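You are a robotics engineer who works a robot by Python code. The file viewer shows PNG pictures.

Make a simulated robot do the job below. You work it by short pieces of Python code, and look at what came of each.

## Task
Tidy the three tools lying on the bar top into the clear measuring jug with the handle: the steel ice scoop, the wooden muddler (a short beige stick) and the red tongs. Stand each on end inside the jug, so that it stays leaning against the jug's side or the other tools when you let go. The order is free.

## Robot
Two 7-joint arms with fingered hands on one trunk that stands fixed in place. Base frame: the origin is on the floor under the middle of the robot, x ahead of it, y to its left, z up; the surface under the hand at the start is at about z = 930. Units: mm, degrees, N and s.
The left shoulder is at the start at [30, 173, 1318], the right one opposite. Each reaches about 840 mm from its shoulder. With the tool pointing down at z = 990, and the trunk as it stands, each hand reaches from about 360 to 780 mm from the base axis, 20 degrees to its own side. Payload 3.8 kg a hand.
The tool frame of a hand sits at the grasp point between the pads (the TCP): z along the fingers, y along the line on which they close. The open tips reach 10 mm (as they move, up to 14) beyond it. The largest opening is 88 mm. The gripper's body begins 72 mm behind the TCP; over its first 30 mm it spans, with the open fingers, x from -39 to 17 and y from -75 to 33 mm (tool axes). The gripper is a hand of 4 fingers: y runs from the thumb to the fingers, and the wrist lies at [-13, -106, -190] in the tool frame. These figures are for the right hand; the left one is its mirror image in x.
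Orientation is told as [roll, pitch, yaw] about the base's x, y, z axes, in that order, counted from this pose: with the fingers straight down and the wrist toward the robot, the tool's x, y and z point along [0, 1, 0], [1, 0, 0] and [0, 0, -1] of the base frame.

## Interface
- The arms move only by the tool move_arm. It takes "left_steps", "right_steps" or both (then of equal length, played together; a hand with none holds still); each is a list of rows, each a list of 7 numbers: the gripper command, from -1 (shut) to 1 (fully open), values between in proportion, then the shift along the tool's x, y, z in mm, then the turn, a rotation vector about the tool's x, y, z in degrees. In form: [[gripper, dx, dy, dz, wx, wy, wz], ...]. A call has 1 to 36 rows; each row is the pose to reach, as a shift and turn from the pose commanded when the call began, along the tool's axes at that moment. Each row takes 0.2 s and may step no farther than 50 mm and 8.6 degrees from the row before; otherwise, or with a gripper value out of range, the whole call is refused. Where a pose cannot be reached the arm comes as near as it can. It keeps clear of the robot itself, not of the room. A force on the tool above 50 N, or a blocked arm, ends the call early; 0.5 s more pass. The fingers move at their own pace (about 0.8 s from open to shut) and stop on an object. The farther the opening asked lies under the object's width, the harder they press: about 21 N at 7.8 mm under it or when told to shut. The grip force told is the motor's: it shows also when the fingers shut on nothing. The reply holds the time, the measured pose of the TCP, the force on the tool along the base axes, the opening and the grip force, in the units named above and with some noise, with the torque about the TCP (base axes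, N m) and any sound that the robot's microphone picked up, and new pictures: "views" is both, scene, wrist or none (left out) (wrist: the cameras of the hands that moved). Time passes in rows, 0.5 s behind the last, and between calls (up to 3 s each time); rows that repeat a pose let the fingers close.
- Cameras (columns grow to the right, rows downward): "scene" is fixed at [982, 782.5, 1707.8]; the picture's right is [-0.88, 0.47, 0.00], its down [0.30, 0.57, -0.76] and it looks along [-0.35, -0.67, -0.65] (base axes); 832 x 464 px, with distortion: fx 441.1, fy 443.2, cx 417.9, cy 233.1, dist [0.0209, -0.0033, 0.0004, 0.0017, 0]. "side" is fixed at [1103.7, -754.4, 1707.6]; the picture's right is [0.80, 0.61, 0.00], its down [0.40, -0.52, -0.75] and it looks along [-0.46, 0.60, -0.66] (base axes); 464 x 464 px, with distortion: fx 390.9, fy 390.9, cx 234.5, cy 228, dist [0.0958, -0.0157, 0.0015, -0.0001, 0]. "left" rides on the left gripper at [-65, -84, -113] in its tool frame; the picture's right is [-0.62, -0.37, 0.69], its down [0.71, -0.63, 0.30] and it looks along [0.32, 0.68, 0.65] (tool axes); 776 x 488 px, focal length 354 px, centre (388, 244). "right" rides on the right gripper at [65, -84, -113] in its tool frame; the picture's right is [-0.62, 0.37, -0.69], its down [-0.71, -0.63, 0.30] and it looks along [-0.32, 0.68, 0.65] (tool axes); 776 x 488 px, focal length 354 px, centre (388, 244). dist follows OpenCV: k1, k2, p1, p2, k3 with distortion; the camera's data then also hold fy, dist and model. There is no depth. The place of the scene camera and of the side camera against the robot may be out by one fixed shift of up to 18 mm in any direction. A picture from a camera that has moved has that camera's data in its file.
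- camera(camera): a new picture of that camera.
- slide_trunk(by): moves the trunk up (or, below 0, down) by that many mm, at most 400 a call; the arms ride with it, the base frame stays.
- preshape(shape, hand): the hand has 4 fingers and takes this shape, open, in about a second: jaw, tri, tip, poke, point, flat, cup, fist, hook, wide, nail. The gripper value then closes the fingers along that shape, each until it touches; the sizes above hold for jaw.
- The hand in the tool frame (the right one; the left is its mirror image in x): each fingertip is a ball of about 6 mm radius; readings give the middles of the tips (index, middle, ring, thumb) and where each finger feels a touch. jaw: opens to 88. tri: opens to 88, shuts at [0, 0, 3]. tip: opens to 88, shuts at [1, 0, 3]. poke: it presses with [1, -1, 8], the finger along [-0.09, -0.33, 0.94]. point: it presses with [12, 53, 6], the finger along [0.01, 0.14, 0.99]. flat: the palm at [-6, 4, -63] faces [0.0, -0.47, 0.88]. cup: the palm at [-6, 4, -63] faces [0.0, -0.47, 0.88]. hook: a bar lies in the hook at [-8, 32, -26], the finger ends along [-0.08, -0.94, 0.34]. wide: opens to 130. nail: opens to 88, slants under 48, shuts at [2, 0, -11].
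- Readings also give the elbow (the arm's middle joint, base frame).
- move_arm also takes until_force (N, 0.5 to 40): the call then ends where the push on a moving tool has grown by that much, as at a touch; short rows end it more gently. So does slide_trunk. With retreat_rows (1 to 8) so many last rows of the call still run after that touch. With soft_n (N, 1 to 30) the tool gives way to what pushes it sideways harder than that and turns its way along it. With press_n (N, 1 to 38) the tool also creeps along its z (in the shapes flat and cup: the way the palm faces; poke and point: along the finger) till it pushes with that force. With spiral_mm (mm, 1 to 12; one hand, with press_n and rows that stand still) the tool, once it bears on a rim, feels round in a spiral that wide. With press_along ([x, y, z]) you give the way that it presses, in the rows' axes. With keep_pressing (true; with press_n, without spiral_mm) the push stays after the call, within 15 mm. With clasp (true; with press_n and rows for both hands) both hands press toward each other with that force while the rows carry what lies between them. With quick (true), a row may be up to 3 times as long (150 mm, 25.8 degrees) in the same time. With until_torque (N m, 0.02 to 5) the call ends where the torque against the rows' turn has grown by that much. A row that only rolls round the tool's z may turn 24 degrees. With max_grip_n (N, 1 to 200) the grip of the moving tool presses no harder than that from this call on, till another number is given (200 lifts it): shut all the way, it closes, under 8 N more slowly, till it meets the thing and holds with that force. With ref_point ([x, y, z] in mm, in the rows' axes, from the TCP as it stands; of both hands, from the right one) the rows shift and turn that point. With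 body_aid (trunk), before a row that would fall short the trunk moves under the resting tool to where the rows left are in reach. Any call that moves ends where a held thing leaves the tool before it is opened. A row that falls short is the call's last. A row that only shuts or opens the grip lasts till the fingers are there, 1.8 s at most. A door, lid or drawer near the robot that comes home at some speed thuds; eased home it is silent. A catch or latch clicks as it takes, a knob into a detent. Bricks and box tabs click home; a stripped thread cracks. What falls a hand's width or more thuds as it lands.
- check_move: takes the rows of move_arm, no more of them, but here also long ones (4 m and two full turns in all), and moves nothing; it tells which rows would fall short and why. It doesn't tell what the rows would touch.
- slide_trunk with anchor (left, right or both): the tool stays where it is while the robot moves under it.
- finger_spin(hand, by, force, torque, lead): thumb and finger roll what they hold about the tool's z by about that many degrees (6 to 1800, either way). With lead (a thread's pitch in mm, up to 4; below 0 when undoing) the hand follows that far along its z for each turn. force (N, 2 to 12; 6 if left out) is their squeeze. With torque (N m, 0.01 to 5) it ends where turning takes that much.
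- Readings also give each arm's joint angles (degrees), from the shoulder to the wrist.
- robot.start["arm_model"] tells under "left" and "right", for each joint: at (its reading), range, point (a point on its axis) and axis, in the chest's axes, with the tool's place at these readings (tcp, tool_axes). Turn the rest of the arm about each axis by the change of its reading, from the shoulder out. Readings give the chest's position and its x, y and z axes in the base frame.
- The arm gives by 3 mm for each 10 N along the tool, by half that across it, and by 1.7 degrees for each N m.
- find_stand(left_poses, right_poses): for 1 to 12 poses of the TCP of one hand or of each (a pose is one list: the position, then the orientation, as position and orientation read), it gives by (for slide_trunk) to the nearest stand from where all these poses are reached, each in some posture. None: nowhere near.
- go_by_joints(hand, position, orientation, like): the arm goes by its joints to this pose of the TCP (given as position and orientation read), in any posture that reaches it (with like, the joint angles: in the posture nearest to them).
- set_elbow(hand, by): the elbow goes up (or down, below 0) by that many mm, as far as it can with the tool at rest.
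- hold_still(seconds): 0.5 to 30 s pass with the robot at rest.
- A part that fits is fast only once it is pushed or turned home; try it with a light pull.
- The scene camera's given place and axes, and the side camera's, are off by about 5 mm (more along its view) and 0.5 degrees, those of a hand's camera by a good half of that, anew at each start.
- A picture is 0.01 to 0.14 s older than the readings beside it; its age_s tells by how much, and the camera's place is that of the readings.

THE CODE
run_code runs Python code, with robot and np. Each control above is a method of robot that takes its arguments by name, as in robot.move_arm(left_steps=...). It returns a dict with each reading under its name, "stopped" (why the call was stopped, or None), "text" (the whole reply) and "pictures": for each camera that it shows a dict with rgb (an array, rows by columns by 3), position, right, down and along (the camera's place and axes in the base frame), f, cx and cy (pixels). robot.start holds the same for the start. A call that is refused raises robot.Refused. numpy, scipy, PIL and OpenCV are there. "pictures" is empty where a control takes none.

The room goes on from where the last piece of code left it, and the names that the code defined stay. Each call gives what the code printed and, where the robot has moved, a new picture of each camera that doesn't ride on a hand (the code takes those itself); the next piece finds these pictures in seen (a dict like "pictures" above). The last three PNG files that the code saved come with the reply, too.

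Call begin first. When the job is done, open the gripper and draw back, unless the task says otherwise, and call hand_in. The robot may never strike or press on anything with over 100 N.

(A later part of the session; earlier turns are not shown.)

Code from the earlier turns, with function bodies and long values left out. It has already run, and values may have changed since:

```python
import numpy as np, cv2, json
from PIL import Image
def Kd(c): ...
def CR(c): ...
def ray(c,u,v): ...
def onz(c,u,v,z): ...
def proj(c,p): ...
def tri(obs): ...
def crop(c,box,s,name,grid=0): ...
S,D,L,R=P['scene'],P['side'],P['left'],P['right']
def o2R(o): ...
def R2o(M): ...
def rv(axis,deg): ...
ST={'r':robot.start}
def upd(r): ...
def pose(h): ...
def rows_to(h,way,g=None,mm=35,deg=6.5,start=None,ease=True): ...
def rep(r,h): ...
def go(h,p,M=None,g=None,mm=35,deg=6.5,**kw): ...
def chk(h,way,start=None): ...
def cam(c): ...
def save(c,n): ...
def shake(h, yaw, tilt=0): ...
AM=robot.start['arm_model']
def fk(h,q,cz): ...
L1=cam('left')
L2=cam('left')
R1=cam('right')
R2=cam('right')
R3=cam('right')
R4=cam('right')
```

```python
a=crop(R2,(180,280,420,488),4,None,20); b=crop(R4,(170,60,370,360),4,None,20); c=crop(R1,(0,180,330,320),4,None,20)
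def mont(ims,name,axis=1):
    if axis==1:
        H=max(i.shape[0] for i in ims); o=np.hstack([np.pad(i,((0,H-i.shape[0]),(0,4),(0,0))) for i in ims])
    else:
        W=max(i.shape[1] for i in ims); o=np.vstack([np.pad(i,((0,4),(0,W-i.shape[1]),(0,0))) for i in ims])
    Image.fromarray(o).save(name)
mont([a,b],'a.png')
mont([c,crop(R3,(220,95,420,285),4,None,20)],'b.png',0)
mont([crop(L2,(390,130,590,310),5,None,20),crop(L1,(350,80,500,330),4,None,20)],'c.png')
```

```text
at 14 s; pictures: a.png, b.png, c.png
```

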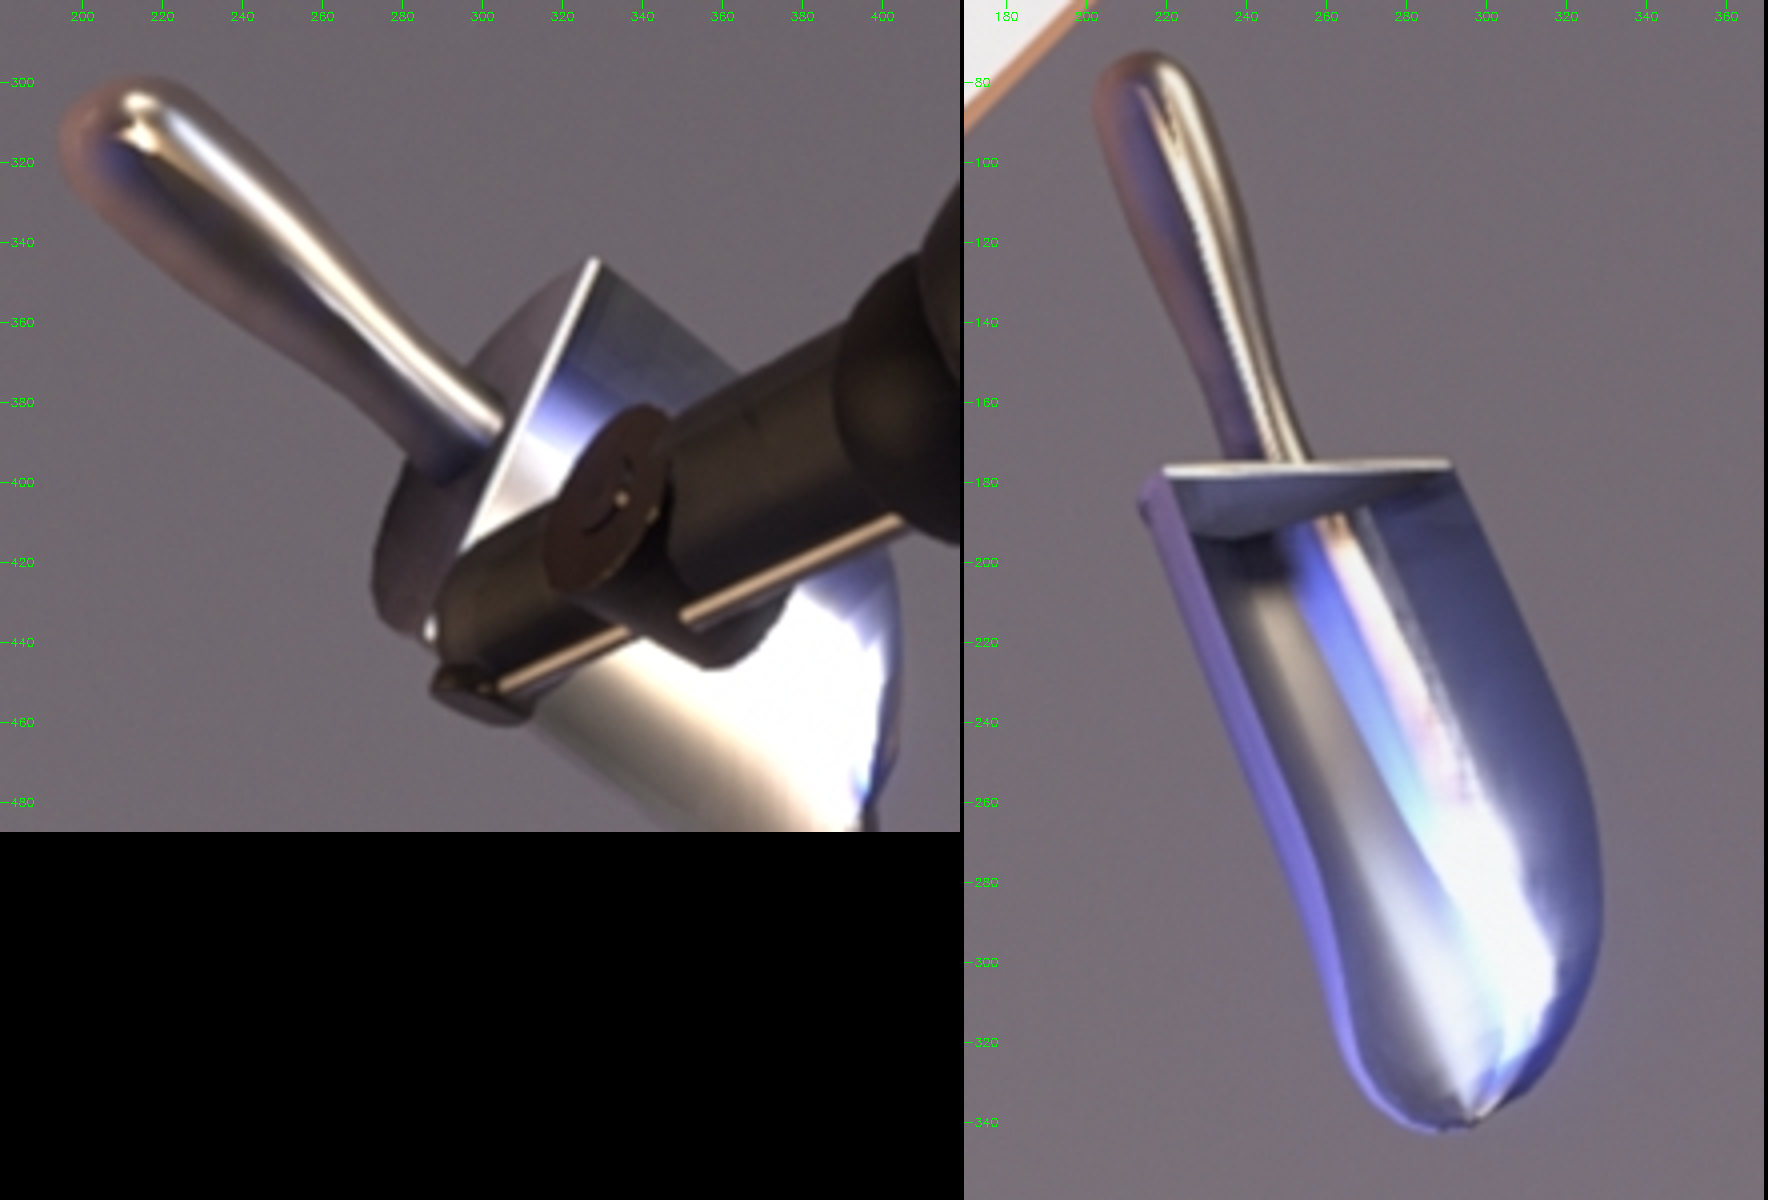

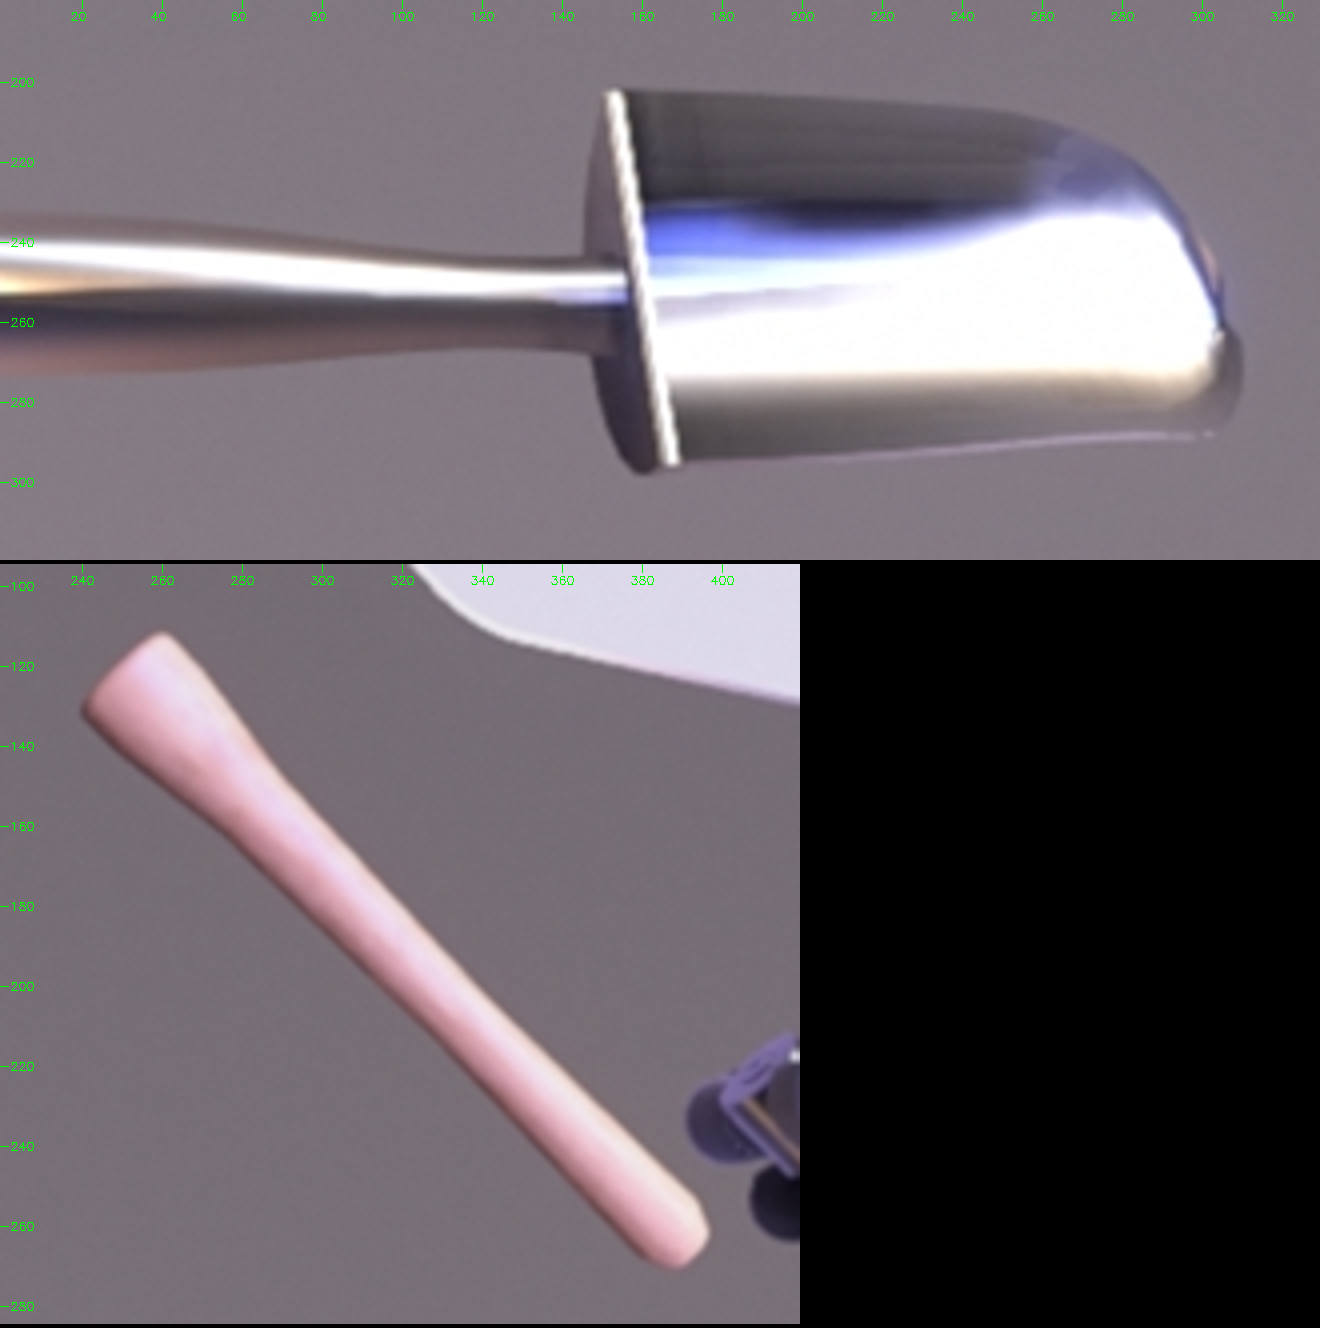

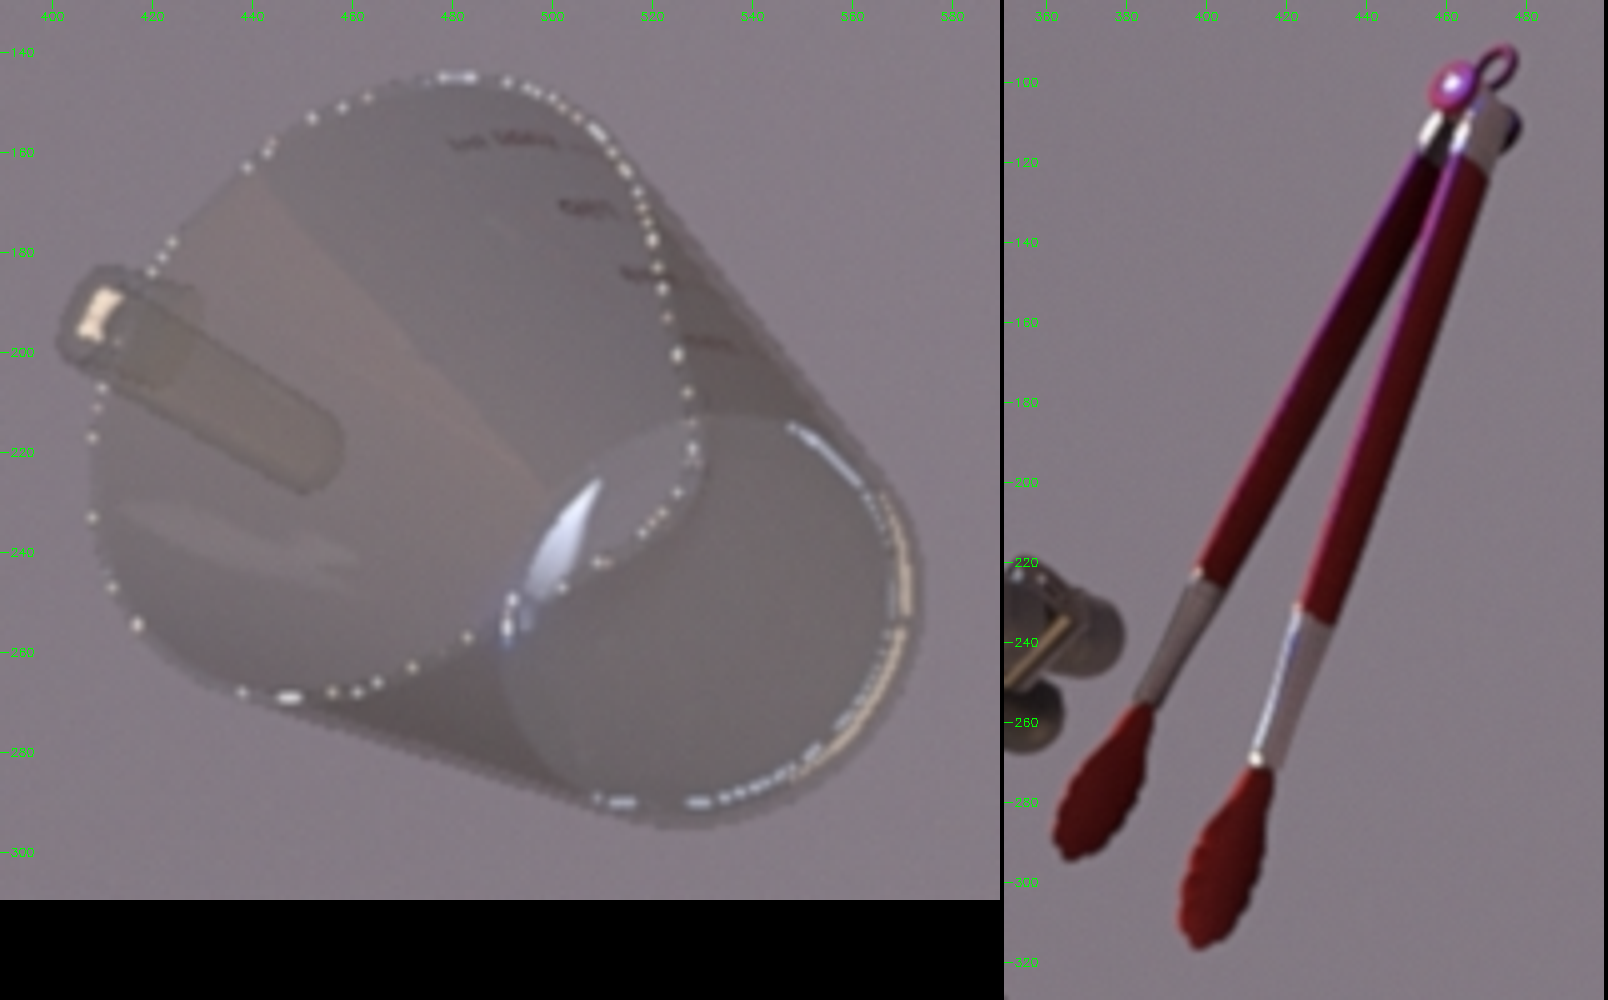

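```python
from scipy.optimize import least_squares
cA=tri([(R,151.5,292),(R1,153,202.5),(R2,328,344.5),(R4,290.5,175.5)]);cB=tri([(R,159.5,353),(R1,167.5,295),(R2,286.5,439),(R4,219.5,177)])
print('corners',cA,cB,np.linalg.norm(cA[0]-cB[0]))
print('handle ball',tri([(R,53,338.5),(R2,213,317),(R4,214.5,85.5)]))
print('handle end',tri([(R,42,341),(R2,200,304),(R4,211,73)]))
print('handle root',tri([(R,152,327),(R1,155,256),(R2,296,388)]))
print('tip',tri([(R,259,312),(R1,305,262),(R4,296,340)]))
print('mud head',tri([(R,361,245.5),(R3,250,121),(R1,423,188)]))
print('mud tail',onz(R3,393,266,941),onz(R3,393,266,936))
print('tong ring',tri([(L,416,220),(L1,472.5,96),(L2,360,281)]))
print('tong knob',tri([(L,410.5,224.5),(L1,461.5,100.5),(L2,354.5,287)]))
print('tong t1',tri([(L,380.5,349.5),(L1,398,316.5),(L2,360,479)]))
print('tong t2',tri([(L,361,337),(L1,366,294.5),(L2,328,469)]))
rimL=[(489,184.5),(500,181),(505,180),(523,182),(529,185),(539,196),(542,203),(469,202),(464,210),(459,239),(464,251),(468,257),(472,260),(483,265),(495,266),(502,265.5)]
rimL2=[(481,145),(495,147),(509,156),(515,164),(452,153),(439,163),(424,178),(410,207),(408,217),(408,233),(412,247),(417,254.5),(438,268),(447.5,269),(461,268),(472,263)]
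def circfit(obs,x0):
    def f(x):
        return [np.linalg.norm(onz(c,u,v,x[2])[:2]-x[:2])-x[3] for c,pts in obs for u,v in pts]
    s=least_squares(f,x0); return s.x,np.abs(s.fun).max()
print('rim',circfit([(L,rimL),(L2,rimL2)],[586,155,1065,55]))
botL=[(545,224),(560,226),(570,236),(574,250),(571,266),(560,278),(545,283),(530,281),(518,270),(513,255),(518,237),(530,227)]
botL2=[(530,212.5),(548,215),(562,226),(570,243),(569,260),(563,273),(552,283),(530,290),(514,290),(496,277),(489.5,260),(494,241),(508,222)]
print('bot',circfit([(L,botL),(L2,botL2)],[586,155,932,45]))
print('handle',tri([(L,472,189),(L2,409.5,192)]),'spout',tri([(L,533,258),(L2,527,225)]))
```

```text
corners (array([ 476.6, -184.5,  958.6]), array([2.1, 1.5, 1.7, 2.1])) (array([ 430.5, -236.4,  972.3]), array([2.2, 1.2, 2.2, 2. ])) 70.75711923444504
handle ball (array([ 392.1, -159.5,  961. ]), array([3.5, 2.5, 1.8]))
handle end (array([ 385. , -153.5,  963.2]), array([2.2, 0.5, 2. ]))
handle root (array([ 447.1, -211.8,  960.4]), array([0.5, 1. , 0.5]))
tip (array([ 551.3, -301.9,  930.6]), array([1. , 1.4, 0.7]))
mud head (array([ 766. , -366.1,  953.5]), array([1.4, 0.8, 1.5]))
mud tail [ 773.  -576.4  941. ] [ 777.6 -579.6  936. ]
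tong ring (array([825.8, 280. , 951.8]), array([0.5, 0.8, 1.2]))
tong knob (array([818.3, 291.4, 963.8]), array([1.1, 0.8, 0.7]))
tong t1 (array([656.6, 491.5, 958.2]), array([0.7, 0.6, 1.3]))
tong t2 (array([704.9, 516.9, 967.3]), array([1.2, 1.2, 1.6]))
rim (array([ 580.6,  150.7, 1085.4,   57.2]), np.float64(2.3401601635519924))
bot (array([582.5, 149.7, 946.2,  46.3]), np.float64(4.347955965412652))
handle (array([ 663.5,  145.4, 1069.9]), array([1.9, 1.9])) spout (array([ 515.8,  150.9, 1078.3]), array([2.4, 2.4]))
at 14 s; pictures: none, as the robot has not moved
```

```python
go('right',[600,-170,1060],[0,0,20])
go('right',[600,-170,975],[0,0,20])
R5=cam('right'); 
r=go('right',[600,-170,925],[0,0,20],mm=3,until_force=2.5)
print(r['text'])
R6=cam('right'); S6=cam('scene'); D6=cam('side'); T6=dict(ST['r'])
save(R6,'r6.png')
go('right',[600,-170,1060],[0,0,20])
```

```text
right stop: None | p [602.4, -169.3, 1059.2] o [0.2, 0.3, 20.0] F [0.7, 0.0, -1.2] T [-0.04, -0.01, -0.02] w 87.6 gf 0.0
right stop: None | p [600.1, -169.0, 974.2] o [0.2, -0.4, 20.1] F [0.0, -0.4, -0.8] T [0.04, -0.02, -0.02] w 87.6 gf 0.1
right stop: stopped in row 14 (right hand): the force on the tool changed by as much as was asked; the commanded pose now lies on the row's line, as far along as the tool got | p [597.8, -170.3, 939.5] o [-0.1, 0.0, 20.0] F [0.2, 0.6, -0.1] T [-0.02, 0.02, -0.01] w 87.6 gf 0.1
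t: 20.4
left_position: [480.0, 228.6, 1202.5]
left_orientation: [-0.1, -0.3, -25.0]
left_contact_force: [-0.5, 0.0, 0.2]
left_ft_torque: [-0.01, -0.01, -0.01]
left_grip_width: 87.9
left_grip_force: 0.0
left_shape: jaw
left_fingertips: [[-4.3, 49.0, 0.9], [9.3, 49.6, 2.8], [23.2, 50.9, -0.2], [-0.3, -50.0, 1.1]]
left_joint angles: [50.3, 23.9, 45.5, 117.7, -48.0, 16.0, -0.2]
left_elbow: [146.7, 370.0, 1548.9]
right_position: [597.8, -170.3, 939.5]
right_orientation: [-0.1, 0.0, 20.0]
right_contact_force: [0.2, 0.6, -0.1]
right_ft_torque: [-0.02, 0.02, -0.01]
right_grip_width: 87.6
right_grip_force: 0.1
right_shape: jaw
right_fingertips: [[4.7, 48.8, 2.0], [-9.4, 49.9, 3.6], [-23.1, 50.0, 0.4], [0.3, -49.1, 0.5]]
right_joint angles: [25.9, 70.8, 19.8, 83.3, -129.7, 12.0, 76.2]
right_elbow: [318.3, -317.5, 1343.3]
right joints allow a turn about the tool's z of: [120.0, -70.0]
trunk travel left (down, up): [-325.0, 265.0]
chest position: [-0.2, 0.4, 1318.6]
chest axes: [[1.0, 0.0, -0.0002], [0.0, 1.0, 0.0], [0.0002, 0.0, 1.0]]
stopped in row 14 (right hand): the force on the tool changed by as much as was asked; the commanded pose now lies on the row's line, as far along as the tool got
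right stop: None | p [601.2, -171.4, 1061.5] o [0.0, 0.0, 20.0] F [-0.5, 0.1, 0.9] T [-0.02, -0.02, -0.03] w 87.6 gf 0.1
at 22 s; pictures: scene, side, r6.png
```

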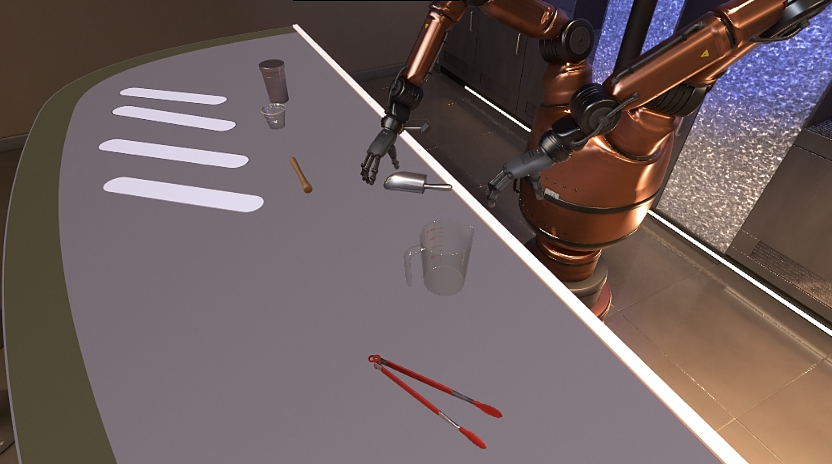

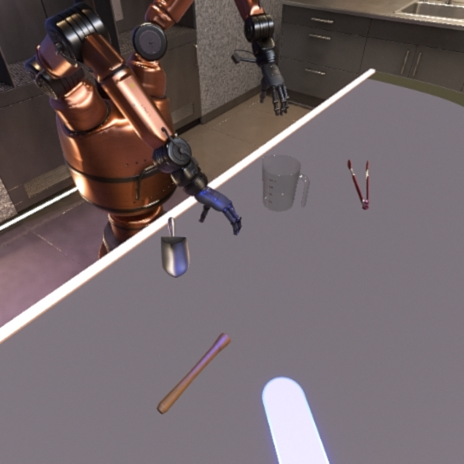

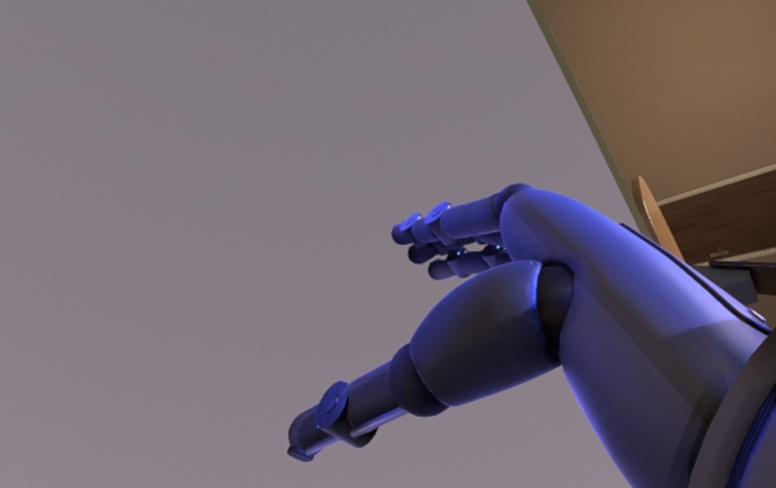

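```python
def mark(c,pts,box,s,rad=None,grid=20):
    im=crop(c,box,s,None,grid).copy()
    for p in np.atleast_2d(pts):
        u,v=proj(c,p)[0]; X,Y=int((u-box[0]+.5)*s),int((v-box[1]+.5)*s)
        cv2.circle(im,(X,Y),2,(255,255,0),-1)
        if rad:
            d=np.linalg.norm(p-c['position']); cv2.circle(im,(X,Y),int(rad/d*c['f']*s),(0,255,255),1)
    return im
def tips(h,r=None):
    r=r or ST['r']; return np.array(r[h+'_position'])+np.array(r[h+'_fingertips'])@o2R(r[h+'_orientation']).T
tr=tips('right',T6); tl=tips('left',T6)
mont([mark(R6,tr,(270,190,500,480),3,6),mark(L2,tl,(280,190,510,480),3,6)],'a.png')
mont([mark(S6,tr,(355,140,425,210),10,6,10),mark(S6,tl,(470,160,540,230),10,6,10)],'b.png')
mont([mark(D6,tr,(185,180,255,250),10,6,10),mark(D6,tl,(245,60,315,130),10,6,10)],'c.png')
print(proj(R6,tr),proj(L2,tl))
```

```text
[[400.6 233.3]
 [415.1 251.9]
 [434.5 267.8]
 [310.7 420. ]] [[373.5 234.4]
 [360.3 253.2]
 [340.3 268. ]
 [467.7 425.9]]
at 22 s; pictures: a.png, b.png, c.png
```

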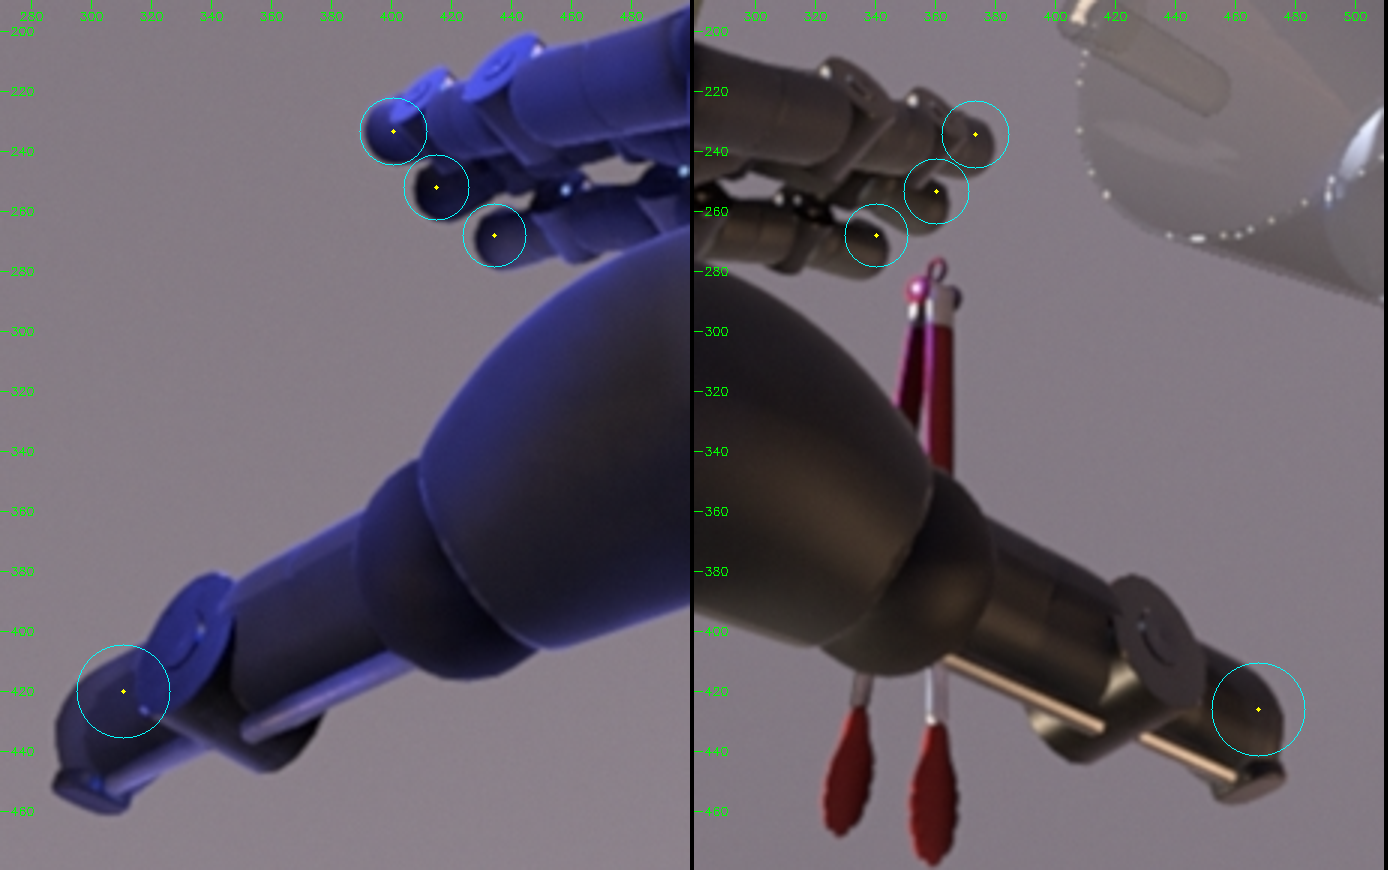

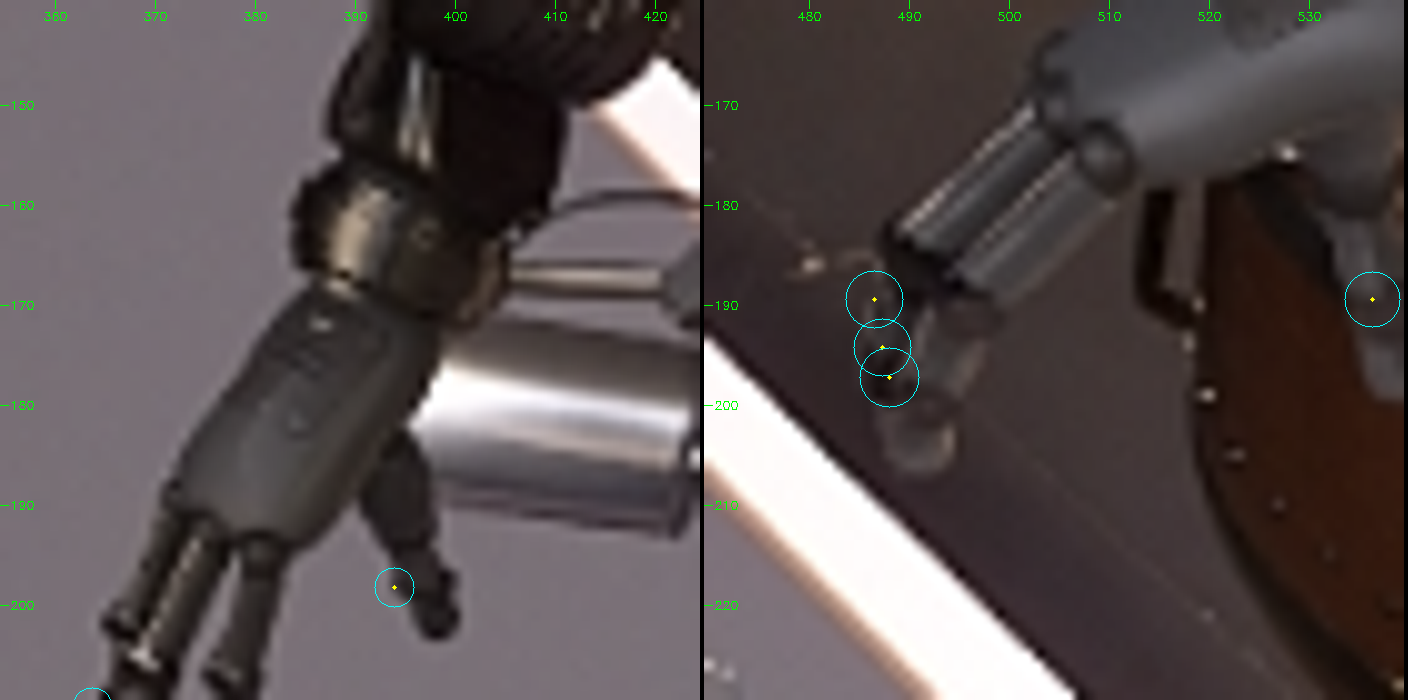

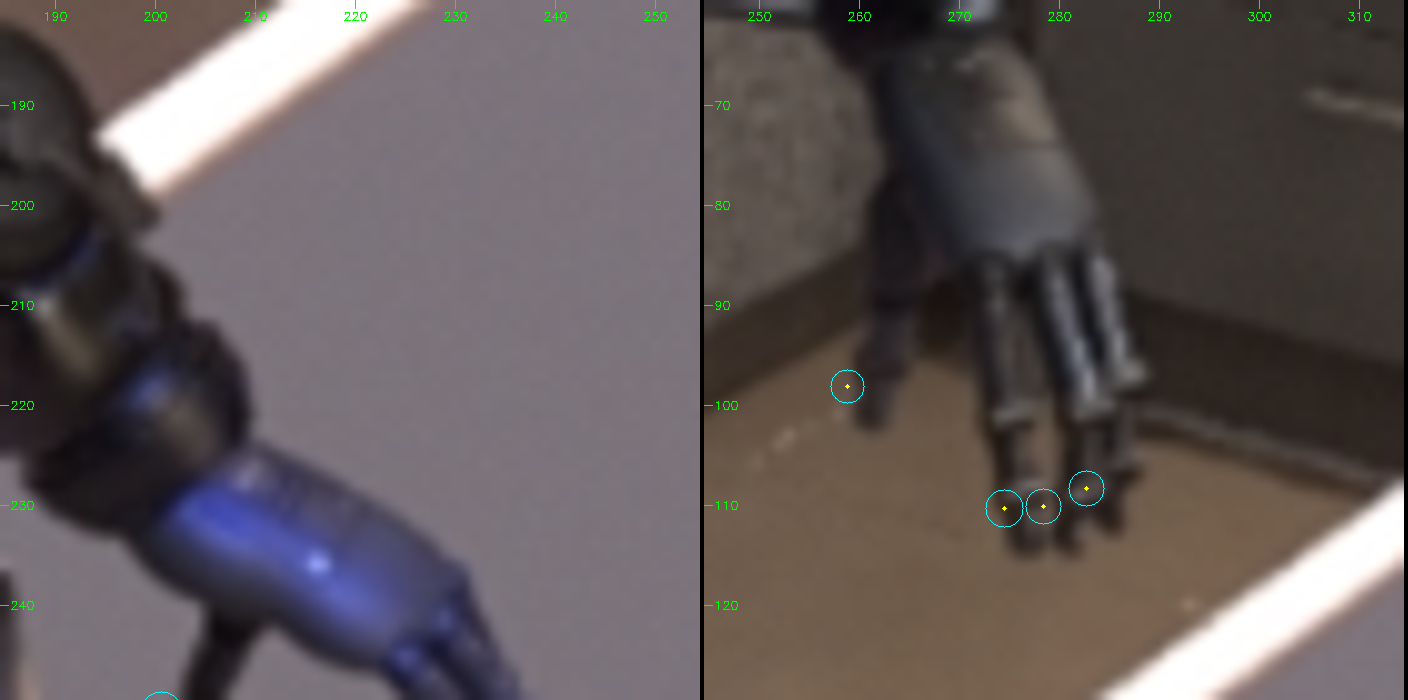

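```python
go('left',[520,330,1130],[0,0,-60]); L3=cam('left'); save(L3,'l3.png')
go('left',[600,480,1080],[0,0,-15]); L4=cam('left'); save(L4,'l4.png')
S7=cam('scene'); D7=cam('side'); T7=dict(ST['r'])
mont([mark(S6,tr,(350,185,410,230),10,6,10),mark(D6,tr,(190,235,260,290),10,6,10)],'b.png')
```

```text
left stop: None | p [518.2, 331.3, 1130.4] o [0.1, -0.1, -59.9] F [0.4, 1.0, -0.5] T [-0.03, 0.0, -0.01] w 87.9 gf 0.2
left stop: None | p [602.6, 479.8, 1079.5] o [0.0, 0.0, -14.8] F [-0.3, 0.6, 0.4] T [-0.01, -0.01, 0.02] w 87.9 gf 0.0
at 26 s; pictures: scene, side, l3.png, l4.png, b.png
```

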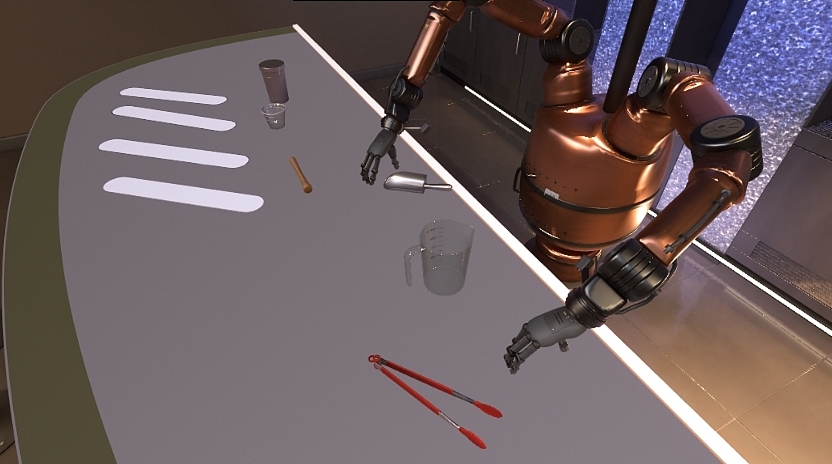

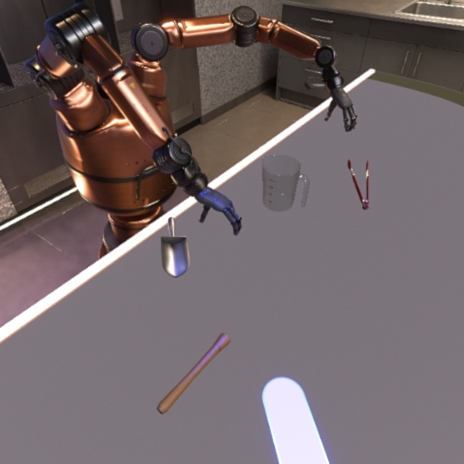

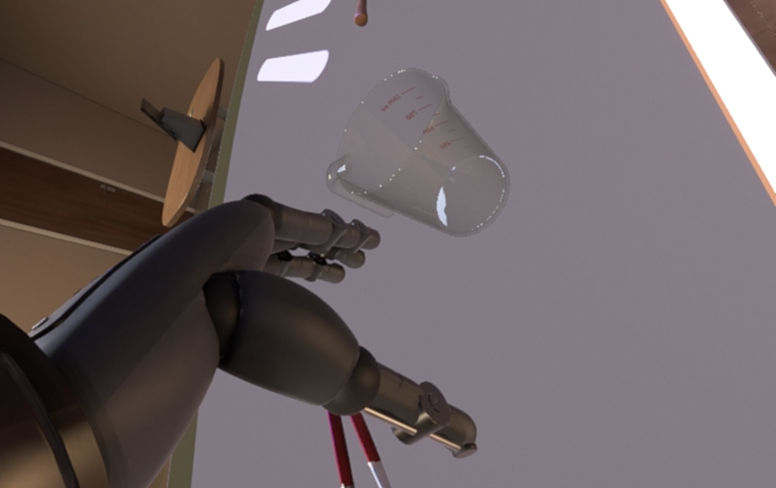

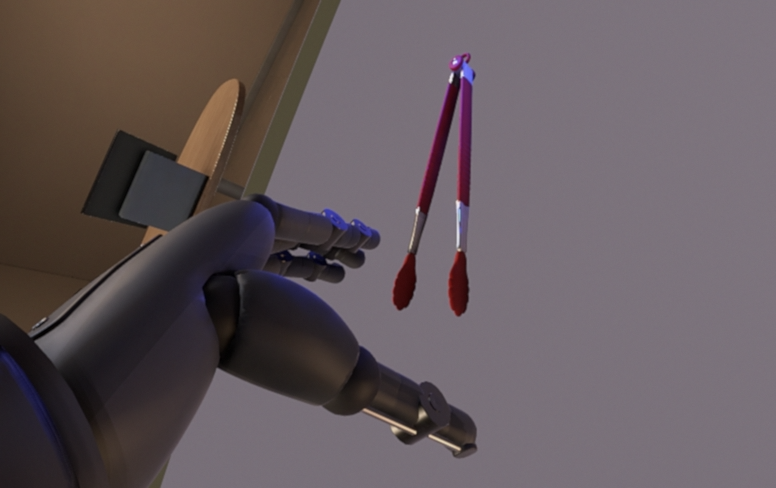

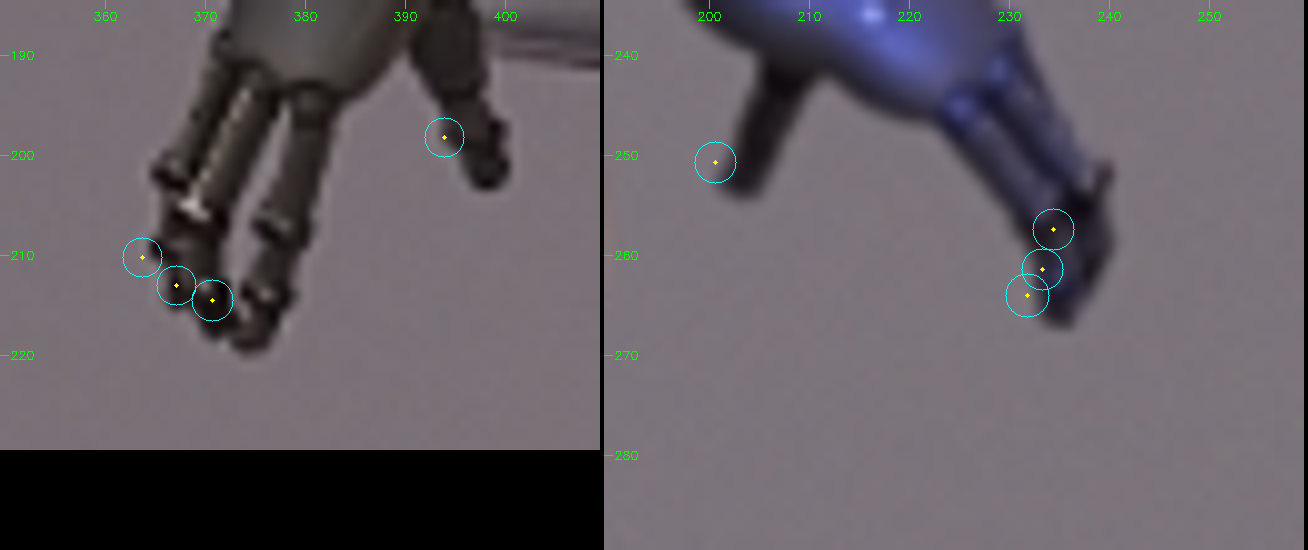

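```python
mont([crop(L3,(315,55,525,245),5,None,20),crop(L4,(380,40,490,330),4,None,20)],'a.png')
mont([crop(S,(355,340,515,460),6,None,10),crop(S,(395,210,485,305),8,None,10)],'b.png')
tl7=tips('left',T7)
mont([mark(S7,tl7,(490,325,580,385),8,6,10),mark(D7,tl7,(315,95,375,145),10,6,10),crop(S,(375,160,460,205),8,None,10)],'c.png')
print(proj(S7,tl7),proj(D7,tl7))
```

```text
[[505.1 349.6]
 [507.6 357.2]
 [510.4 363.5]
 [560.7 340.7]] [[344.8 127.9]
 [347.5 127.3]
 [350.7 125.4]
 [323.8 117.5]]
at 26 s; pictures: a.png, b.png
```

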